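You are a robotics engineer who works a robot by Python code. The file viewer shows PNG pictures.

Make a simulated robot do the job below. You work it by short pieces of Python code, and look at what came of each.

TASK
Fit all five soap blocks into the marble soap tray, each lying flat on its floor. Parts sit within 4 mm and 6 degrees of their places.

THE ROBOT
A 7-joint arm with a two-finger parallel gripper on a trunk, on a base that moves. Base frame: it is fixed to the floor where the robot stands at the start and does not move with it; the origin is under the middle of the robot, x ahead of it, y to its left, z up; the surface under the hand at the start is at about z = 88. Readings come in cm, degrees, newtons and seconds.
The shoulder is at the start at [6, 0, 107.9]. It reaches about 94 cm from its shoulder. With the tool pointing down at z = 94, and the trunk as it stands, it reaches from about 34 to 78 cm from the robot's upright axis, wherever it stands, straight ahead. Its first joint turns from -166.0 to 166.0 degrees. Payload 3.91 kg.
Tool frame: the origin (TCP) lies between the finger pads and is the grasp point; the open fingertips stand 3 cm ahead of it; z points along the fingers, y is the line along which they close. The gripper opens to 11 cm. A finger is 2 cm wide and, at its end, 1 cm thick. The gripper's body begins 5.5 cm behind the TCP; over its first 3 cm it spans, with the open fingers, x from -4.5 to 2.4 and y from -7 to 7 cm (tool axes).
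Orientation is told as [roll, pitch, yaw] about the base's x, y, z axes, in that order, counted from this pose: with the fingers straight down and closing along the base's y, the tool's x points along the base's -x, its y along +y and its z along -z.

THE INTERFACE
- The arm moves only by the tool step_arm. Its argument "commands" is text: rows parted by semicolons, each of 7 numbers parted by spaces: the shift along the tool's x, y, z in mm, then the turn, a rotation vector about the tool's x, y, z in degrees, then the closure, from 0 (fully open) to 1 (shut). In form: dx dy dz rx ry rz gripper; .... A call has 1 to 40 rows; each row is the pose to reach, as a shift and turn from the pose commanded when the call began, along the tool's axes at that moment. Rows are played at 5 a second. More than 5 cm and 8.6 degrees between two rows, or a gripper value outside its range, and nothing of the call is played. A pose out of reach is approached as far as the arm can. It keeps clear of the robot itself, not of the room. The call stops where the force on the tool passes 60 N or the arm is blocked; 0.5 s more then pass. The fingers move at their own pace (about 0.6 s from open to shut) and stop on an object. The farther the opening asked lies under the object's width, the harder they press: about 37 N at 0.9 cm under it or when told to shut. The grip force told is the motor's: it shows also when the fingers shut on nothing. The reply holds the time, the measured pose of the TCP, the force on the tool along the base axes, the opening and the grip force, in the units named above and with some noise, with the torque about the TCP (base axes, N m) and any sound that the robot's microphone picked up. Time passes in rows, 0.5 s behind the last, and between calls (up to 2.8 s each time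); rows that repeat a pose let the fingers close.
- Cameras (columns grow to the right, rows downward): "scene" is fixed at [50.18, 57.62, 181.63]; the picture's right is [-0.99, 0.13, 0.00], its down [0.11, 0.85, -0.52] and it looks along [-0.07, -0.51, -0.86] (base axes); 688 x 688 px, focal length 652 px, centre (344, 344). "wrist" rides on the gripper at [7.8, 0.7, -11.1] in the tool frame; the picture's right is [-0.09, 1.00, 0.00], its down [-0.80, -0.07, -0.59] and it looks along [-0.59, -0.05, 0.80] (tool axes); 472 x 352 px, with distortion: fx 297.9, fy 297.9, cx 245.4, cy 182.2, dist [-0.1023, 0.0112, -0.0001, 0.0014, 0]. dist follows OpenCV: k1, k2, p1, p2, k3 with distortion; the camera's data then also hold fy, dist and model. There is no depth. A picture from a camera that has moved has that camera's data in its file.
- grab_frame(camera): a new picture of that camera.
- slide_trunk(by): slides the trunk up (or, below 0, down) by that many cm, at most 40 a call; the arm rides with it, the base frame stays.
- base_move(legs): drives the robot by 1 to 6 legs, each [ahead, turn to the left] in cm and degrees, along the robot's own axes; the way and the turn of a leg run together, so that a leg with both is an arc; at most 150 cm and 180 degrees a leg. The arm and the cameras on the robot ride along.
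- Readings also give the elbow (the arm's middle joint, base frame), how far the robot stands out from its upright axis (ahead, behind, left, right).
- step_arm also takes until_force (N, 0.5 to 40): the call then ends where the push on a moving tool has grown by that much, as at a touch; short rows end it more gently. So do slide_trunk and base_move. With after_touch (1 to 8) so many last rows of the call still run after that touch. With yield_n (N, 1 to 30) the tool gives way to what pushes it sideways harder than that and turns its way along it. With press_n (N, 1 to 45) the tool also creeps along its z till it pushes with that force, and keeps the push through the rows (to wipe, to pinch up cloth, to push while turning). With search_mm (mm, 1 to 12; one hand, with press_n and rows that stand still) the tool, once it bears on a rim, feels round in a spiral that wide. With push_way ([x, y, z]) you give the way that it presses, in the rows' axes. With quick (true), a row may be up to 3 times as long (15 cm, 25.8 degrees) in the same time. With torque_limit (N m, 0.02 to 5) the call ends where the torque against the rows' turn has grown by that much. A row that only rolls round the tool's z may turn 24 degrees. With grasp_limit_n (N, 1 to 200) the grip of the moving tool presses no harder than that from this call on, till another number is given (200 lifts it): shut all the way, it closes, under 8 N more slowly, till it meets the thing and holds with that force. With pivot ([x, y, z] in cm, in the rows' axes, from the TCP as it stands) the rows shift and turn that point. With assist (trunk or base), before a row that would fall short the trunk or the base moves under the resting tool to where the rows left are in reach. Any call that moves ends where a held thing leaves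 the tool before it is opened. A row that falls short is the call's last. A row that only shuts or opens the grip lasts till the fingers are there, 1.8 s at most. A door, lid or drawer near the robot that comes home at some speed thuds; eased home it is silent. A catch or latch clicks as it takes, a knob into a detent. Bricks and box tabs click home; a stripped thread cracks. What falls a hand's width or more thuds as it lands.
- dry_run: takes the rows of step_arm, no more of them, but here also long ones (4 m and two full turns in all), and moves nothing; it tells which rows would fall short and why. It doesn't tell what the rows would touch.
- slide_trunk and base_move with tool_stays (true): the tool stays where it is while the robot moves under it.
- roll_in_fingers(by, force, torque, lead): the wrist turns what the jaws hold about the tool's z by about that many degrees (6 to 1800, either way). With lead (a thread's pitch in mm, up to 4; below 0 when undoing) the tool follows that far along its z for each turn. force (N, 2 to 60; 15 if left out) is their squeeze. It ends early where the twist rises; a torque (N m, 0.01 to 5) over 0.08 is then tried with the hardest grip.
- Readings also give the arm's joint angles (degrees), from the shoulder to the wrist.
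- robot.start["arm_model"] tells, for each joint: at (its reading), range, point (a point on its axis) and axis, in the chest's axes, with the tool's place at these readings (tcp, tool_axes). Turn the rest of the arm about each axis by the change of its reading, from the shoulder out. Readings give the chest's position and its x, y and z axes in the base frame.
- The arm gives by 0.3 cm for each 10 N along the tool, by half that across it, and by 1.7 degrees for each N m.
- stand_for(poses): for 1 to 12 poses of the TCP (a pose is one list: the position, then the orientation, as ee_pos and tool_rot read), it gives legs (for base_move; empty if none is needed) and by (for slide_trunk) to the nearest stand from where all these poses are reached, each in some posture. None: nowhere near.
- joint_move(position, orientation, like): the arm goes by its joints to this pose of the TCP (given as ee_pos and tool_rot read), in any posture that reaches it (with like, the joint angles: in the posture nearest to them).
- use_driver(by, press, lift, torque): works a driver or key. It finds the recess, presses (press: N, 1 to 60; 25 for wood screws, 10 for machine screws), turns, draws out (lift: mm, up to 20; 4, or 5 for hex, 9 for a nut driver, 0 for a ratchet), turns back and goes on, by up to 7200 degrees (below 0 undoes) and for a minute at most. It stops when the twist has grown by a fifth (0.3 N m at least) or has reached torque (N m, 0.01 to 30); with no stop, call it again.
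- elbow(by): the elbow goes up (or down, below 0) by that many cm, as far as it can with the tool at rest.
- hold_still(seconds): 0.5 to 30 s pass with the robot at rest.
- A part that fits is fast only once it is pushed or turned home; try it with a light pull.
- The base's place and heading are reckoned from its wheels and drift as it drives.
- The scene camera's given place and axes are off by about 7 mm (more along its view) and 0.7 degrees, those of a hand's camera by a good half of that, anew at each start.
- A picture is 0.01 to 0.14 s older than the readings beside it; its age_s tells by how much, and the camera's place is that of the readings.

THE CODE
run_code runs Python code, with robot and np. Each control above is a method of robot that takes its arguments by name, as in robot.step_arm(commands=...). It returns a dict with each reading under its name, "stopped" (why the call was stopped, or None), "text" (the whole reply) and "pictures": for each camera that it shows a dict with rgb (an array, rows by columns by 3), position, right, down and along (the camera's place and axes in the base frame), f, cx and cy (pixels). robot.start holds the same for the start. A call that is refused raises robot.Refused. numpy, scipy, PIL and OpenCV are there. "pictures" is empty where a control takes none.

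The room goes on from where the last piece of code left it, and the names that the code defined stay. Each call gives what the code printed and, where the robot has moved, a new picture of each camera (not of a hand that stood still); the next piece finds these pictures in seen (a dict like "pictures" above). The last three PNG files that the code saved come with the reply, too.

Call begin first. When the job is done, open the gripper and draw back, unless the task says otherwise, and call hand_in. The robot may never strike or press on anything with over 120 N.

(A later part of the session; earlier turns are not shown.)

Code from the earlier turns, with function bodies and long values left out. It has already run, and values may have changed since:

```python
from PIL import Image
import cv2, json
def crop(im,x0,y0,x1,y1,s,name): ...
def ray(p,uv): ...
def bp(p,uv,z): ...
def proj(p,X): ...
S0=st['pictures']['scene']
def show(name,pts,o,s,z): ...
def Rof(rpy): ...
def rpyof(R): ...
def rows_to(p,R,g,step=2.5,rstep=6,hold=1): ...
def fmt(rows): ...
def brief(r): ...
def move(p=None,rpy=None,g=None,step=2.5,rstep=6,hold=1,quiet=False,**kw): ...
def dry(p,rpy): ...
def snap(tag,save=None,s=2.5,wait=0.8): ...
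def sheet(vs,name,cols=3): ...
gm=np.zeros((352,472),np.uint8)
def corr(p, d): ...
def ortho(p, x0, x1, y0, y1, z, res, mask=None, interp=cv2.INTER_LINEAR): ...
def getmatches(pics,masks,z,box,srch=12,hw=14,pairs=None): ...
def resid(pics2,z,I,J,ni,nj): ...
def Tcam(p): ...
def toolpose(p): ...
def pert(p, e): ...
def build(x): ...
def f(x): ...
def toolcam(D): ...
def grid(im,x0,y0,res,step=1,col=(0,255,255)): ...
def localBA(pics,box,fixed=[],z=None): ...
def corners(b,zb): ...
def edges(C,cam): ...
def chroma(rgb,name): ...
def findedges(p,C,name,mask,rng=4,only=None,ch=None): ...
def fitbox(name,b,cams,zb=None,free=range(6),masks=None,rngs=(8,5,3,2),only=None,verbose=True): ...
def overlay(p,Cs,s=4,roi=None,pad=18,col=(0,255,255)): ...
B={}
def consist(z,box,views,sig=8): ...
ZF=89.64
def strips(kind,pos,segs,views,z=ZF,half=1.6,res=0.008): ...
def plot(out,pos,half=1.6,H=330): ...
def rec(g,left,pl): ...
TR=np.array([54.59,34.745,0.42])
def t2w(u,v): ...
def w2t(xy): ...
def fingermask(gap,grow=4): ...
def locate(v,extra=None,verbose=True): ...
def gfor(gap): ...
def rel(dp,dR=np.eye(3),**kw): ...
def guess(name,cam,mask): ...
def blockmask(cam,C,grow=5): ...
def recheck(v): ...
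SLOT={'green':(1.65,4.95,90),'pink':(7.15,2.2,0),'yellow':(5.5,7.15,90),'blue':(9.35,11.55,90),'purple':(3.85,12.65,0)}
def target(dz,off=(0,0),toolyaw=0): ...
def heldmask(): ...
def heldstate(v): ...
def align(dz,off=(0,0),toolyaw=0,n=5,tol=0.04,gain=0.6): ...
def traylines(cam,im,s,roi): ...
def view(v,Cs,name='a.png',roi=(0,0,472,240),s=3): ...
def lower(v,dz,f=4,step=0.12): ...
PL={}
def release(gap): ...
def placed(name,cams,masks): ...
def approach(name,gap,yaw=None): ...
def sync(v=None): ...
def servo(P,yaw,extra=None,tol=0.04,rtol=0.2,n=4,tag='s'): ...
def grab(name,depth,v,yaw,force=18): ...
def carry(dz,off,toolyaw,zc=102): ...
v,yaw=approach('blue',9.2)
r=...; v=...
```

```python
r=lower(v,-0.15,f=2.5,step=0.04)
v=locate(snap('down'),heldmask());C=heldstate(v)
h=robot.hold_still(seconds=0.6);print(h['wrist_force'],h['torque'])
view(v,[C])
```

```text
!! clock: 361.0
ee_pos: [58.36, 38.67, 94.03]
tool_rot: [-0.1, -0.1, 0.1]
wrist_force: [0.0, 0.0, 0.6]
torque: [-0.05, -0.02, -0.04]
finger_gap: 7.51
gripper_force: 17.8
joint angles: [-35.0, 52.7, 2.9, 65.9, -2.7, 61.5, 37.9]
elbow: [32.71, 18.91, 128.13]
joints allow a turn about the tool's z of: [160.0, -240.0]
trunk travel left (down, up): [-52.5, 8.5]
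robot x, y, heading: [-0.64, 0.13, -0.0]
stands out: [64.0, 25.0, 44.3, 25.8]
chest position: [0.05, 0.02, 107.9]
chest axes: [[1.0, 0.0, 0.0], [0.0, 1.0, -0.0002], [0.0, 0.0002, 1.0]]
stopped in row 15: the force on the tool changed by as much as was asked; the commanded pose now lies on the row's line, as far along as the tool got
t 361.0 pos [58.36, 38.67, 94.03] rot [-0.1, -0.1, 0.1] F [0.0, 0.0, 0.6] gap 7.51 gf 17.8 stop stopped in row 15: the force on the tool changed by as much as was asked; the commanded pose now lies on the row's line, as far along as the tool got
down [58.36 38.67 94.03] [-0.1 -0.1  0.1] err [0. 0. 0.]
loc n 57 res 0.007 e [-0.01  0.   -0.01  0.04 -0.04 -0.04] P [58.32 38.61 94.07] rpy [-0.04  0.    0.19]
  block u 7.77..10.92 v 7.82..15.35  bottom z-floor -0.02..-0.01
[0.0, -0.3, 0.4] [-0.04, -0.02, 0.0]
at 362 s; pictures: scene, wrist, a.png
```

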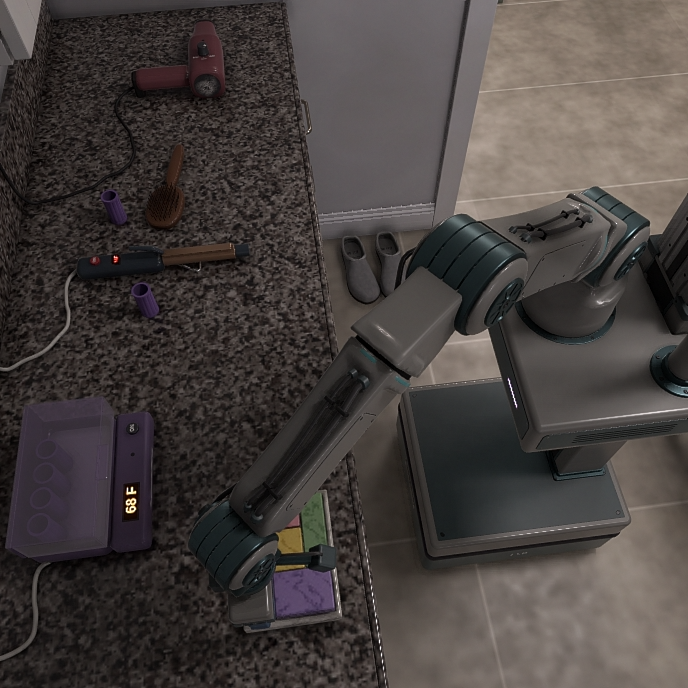

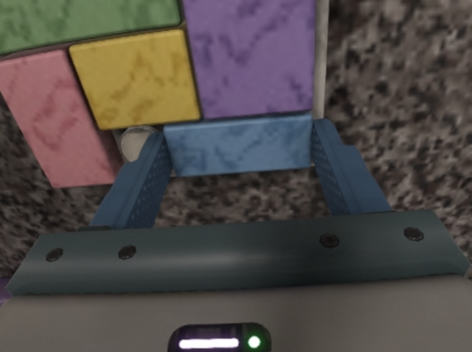

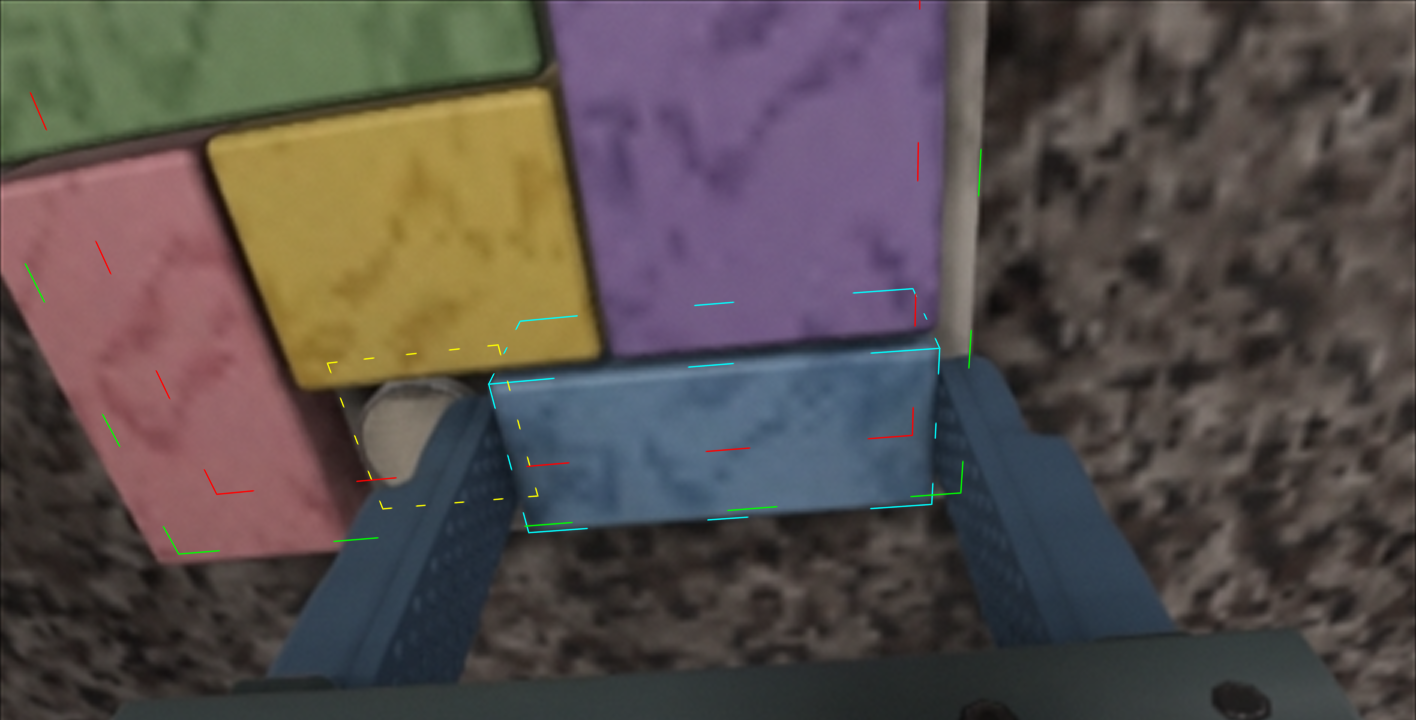

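```python
release(8.0)
sync();move([55,35,101.5],[0,0,0],g=0,quiet=True,hold=2)
F=[locate(snap('f0'))]
move([55,39,102],[0,0,-90],quiet=True,rstep=7);F.append(locate(snap('f1')))
move([55,31,102],[0,0,70],quiet=True,rstep=7);F.append(locate(snap('f2')))
def tops(name):
    u,v_,a=SLOT[name];L,W=B[name][3:5];du,dv=(W,L) if a==90 else (L,W)
    out=[]
    for su,sv in(((0,-.25),(0,.25)) if a==90 else ((-.25,0),(.25,0))):
        c=t2w(u+su*du,v_+sv*dv);hx=(du/2-0.45) if su==0 else du/4-0.35;hy=(dv/2-0.45) if sv==0 else dv/4-0.35
        best=[]
        for z in np.arange(92.0,93.0,0.02):
            A=[]
            for f_ in F:
                im,m=ortho(f_['cam'],c[0]-hx,c[0]+hx,c[1]-hy,c[1]+hy,z,0.04,gm)
                if m.mean()<0.99: continue
                g=np.log(im.astype(np.float32).mean(2)+1);g=cv2.GaussianBlur(g,(0,0),1.5)-cv2.GaussianBlur(g,(0,0),7);g-=g.mean();A.append((g/np.linalg.norm(g)).ravel())
            n=len(A);A=np.array(A);best.append((((A@A.T).sum()-n)/(n*n-n) if n>1 else -1,z))
        s_,z=max(best);out.append('%.2f (ncc %.2f)'%(z-ZF,s_))
    return out
for n in SLOT: print(n,'top above floor at both halves',tops(n))
ims=[]
for f_ in F[:2]:
    im=ortho(f_['cam'],47,62.5,25,44.5,ZF+2.72,0.025,interp=cv2.INTER_CUBIC)[0]
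    for n,(u,v_,a) in SLOT.items():
        b=B[n].copy();b[:2]=t2w(u,v_);b[2]=a+TR[2];C=corners(b,ZF)[:4]
        cv2.polylines(im,[np.c_[(C[:,1]-25)/.025,(C[:,0]-47)/.025].round().astype(np.int32)],True,(0,255,255),1,cv2.LINE_AA)
    ims.append(im)
Image.fromarray(np.hstack(ims)).save('a.png');sheet(F,'b.png')
```

```text
t 363.3 pos [58.36, 38.7, 94.0] rot [-0.1, -0.1, 0.1] F [0.1, -0.2, -1.0] gap 8.01 gf 0.2 stop None
t 364.7 pos [58.19, 38.55, 96.46] rot [-0.1, -0.1, 0.1] F [0.1, -0.2, -0.7] gap 8.01 gf 0.0 stop None
f0 [ 55.03  35.17 101.41] [-0.1 -0.1  0.1] err [ 0.03  0.17 -0.09]
loc n 443 res 0.009 e [ 0.06 -0.03 -0.03  0.07  0.   -0.02] P [ 55.    35.11 101.52] rpy [-0.17  0.02  0.15]
f1 [ 54.98  39.19 102.  ] [ -0.1  -0.2 -90. ] err [-0.02  0.19  0.  ]
loc n 142 res 0.010 e [ 0.01 -0.    0.04  0.07  0.14 -0.06] P [ 55.08  39.24 102.02] rpy [ -0.14  -0.14 -89.89]
f2 [ 55.21  31.12 102.37] [ 0.1 -0.1 69.8] err [0.21 0.12 0.37]
loc n 242 res 0.015 e [-0.02  0.01  0.01 -0.06 -0.01 -0.01] P [ 55.35  31.02 102.31] rpy [ 0.15  0.   69.9 ]
green top above floor at both halves ['2.78 (ncc 0.98)', '2.78 (ncc 0.99)']
pink top above floor at both halves ['2.78 (ncc 0.99)', '2.78 (ncc 0.96)']
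yellow top above floor at both halves ['2.78 (ncc 0.97)', '2.80 (ncc 0.98)']
blue top above floor at both halves ['2.78 (ncc 0.98)', '2.80 (ncc 0.95)']
purple top above floor at both halves ['2.80 (ncc 0.99)', '2.80 (ncc 0.95)']
at 378 s; pictures: scene, wrist, a.png, b.png
```

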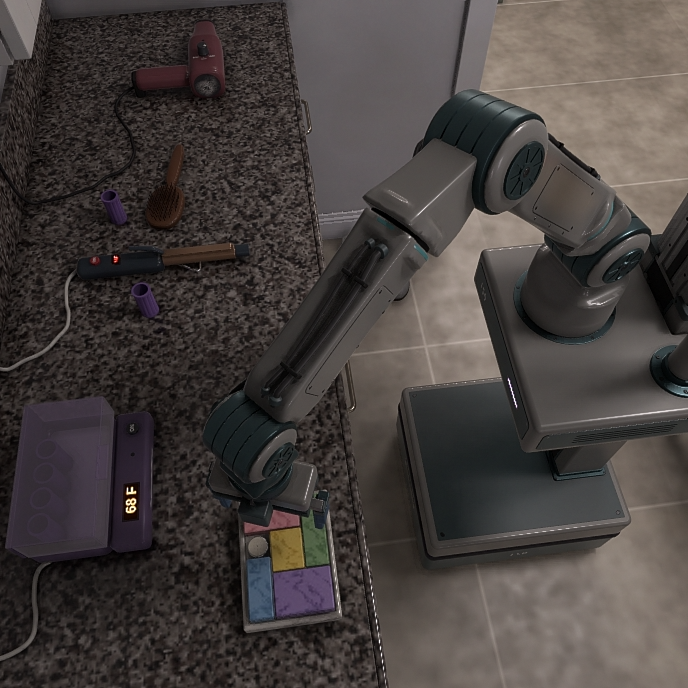

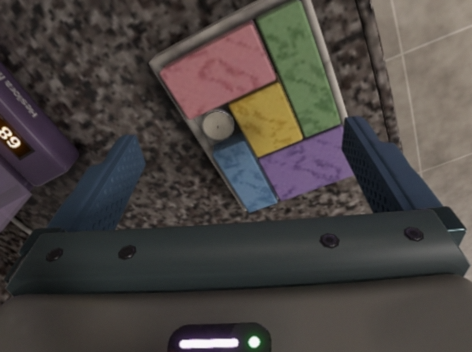

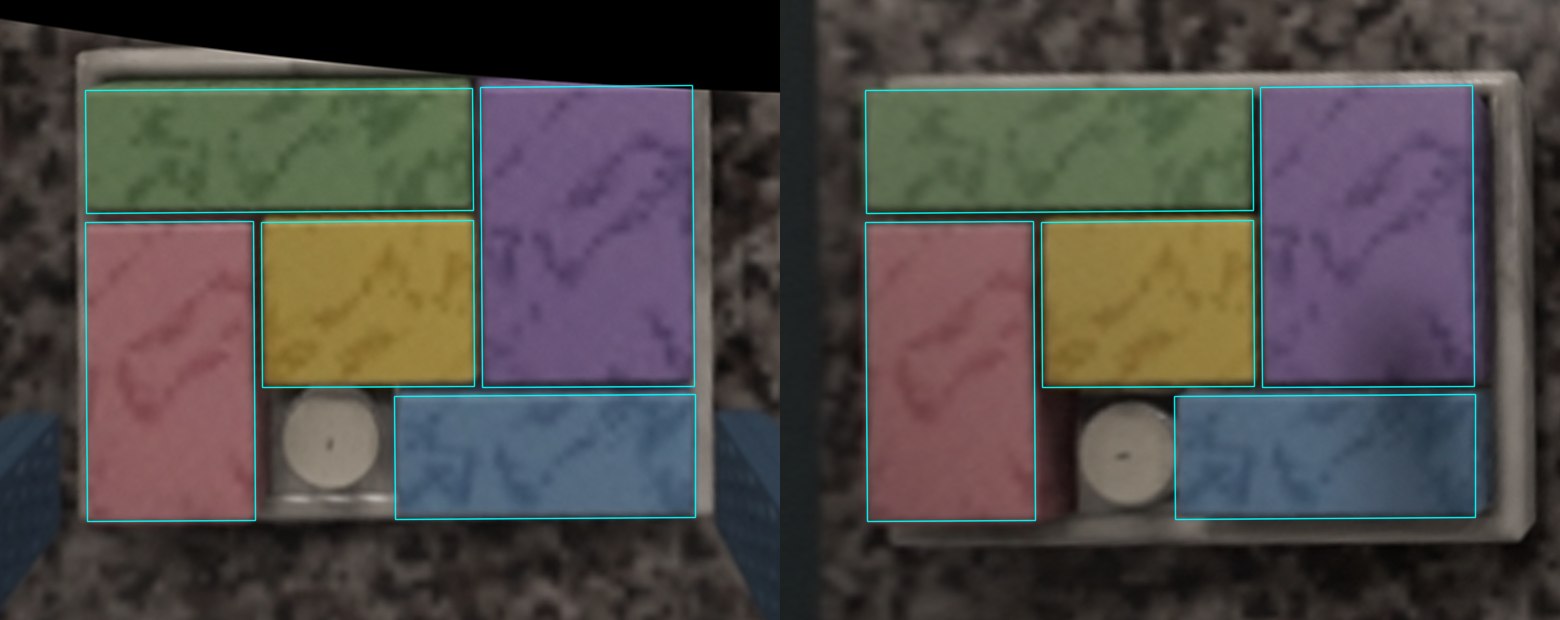

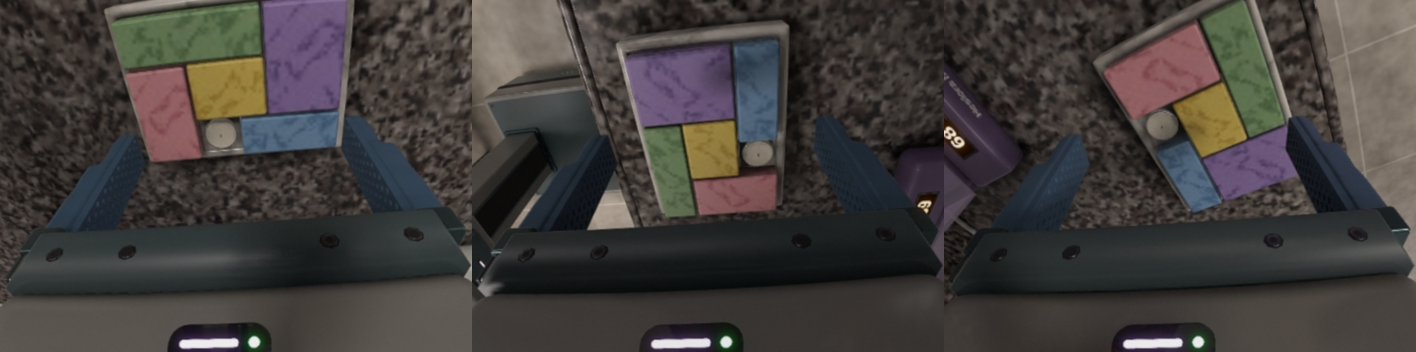

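```python
move([54,29,114],[0,0,40],quiet=True,rstep=7)
r=move([42,-22,116],[0,0,0],g=0,step=3,hold=3)
robot.hold_still(seconds=2)
s1=robot.grab_frame(camera='scene')['pictures']['scene']['rgb']
d=np.abs(cv2.GaussianBlur(s1.astype(float),(0,0),1)-cv2.GaussianBlur(S0['rgb'].astype(float),(0,0),1))
Image.fromarray(np.clip(d*6,0,255).astype(np.uint8)).save('b.png')
crop(s1,200,470,380,650,5,'a.png')
```

```text
t 384.1 pos [42.39, -22.0, 116.27] rot [0.0, 0.3, -0.1] F [-0.5, 0.3, 0.5] gap 11.0 gf 0.0 stop None
at 386 s; pictures: scene, wrist, b.png, a.png
```

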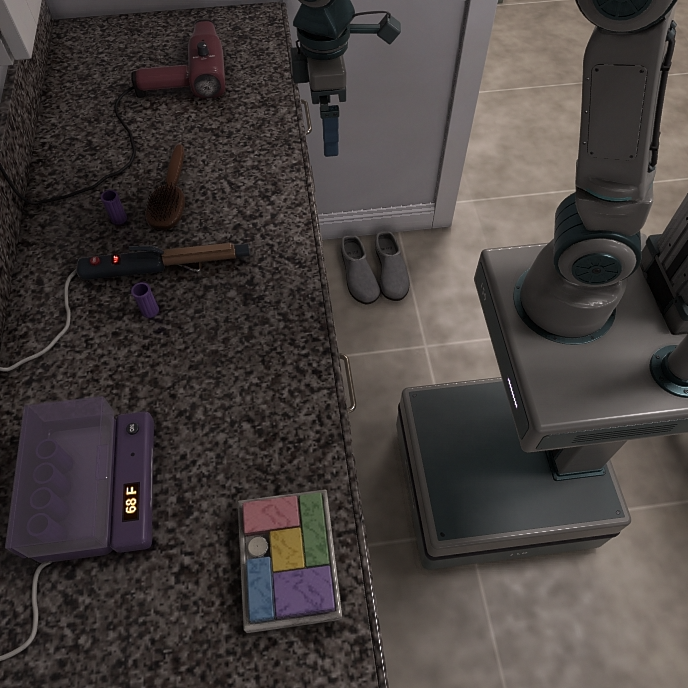

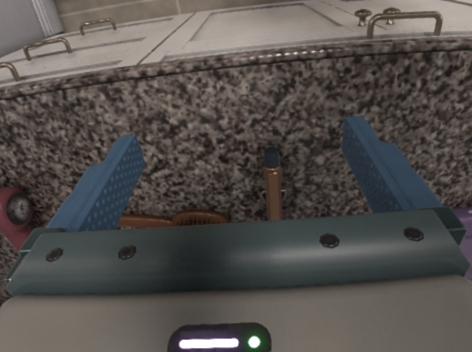

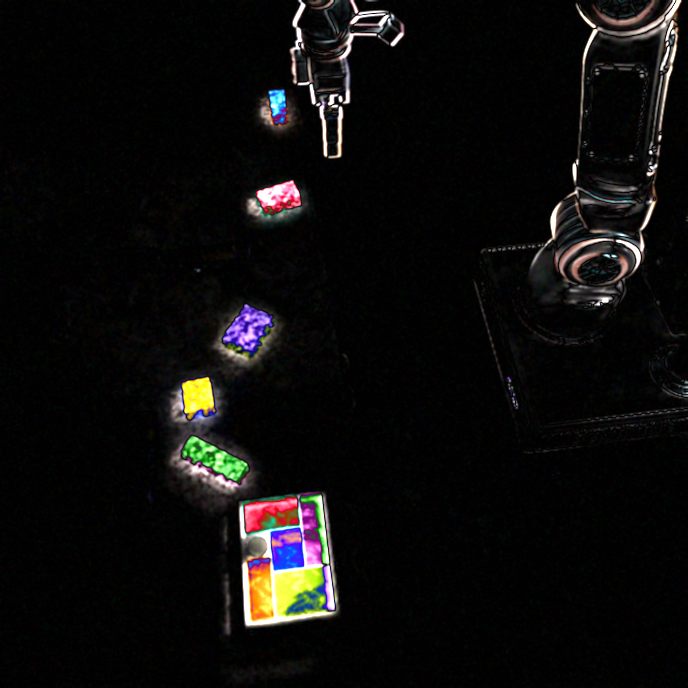

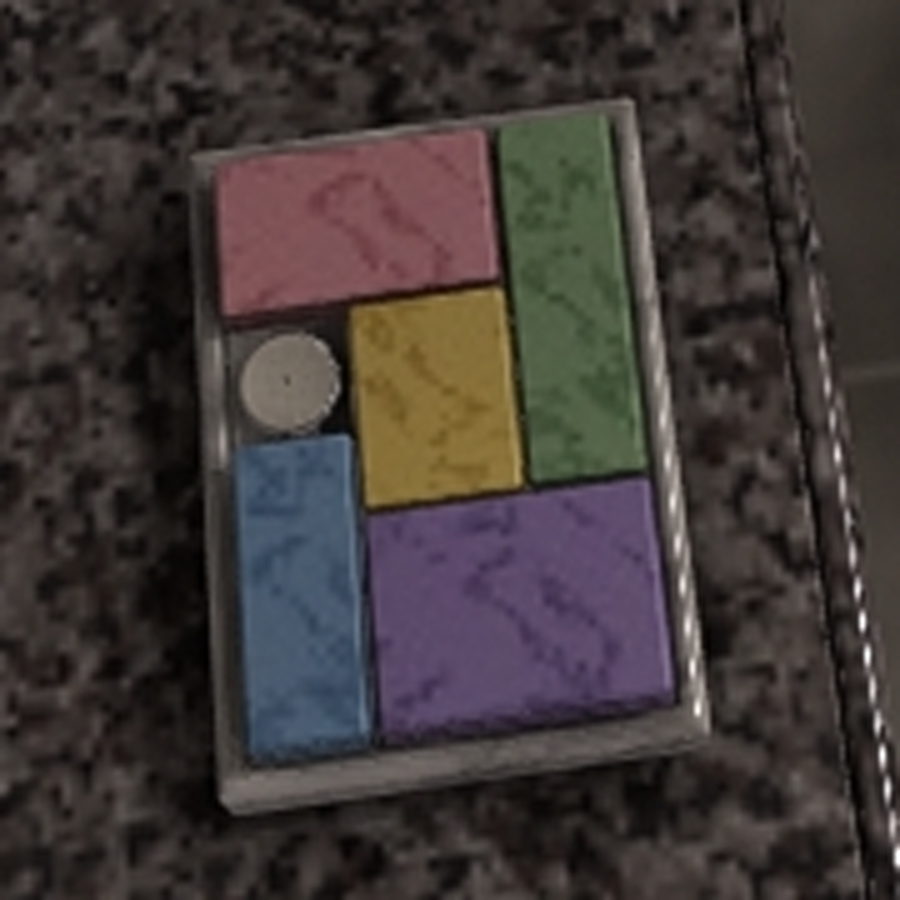

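Request:
hand_in()

```text
Handed in.
```

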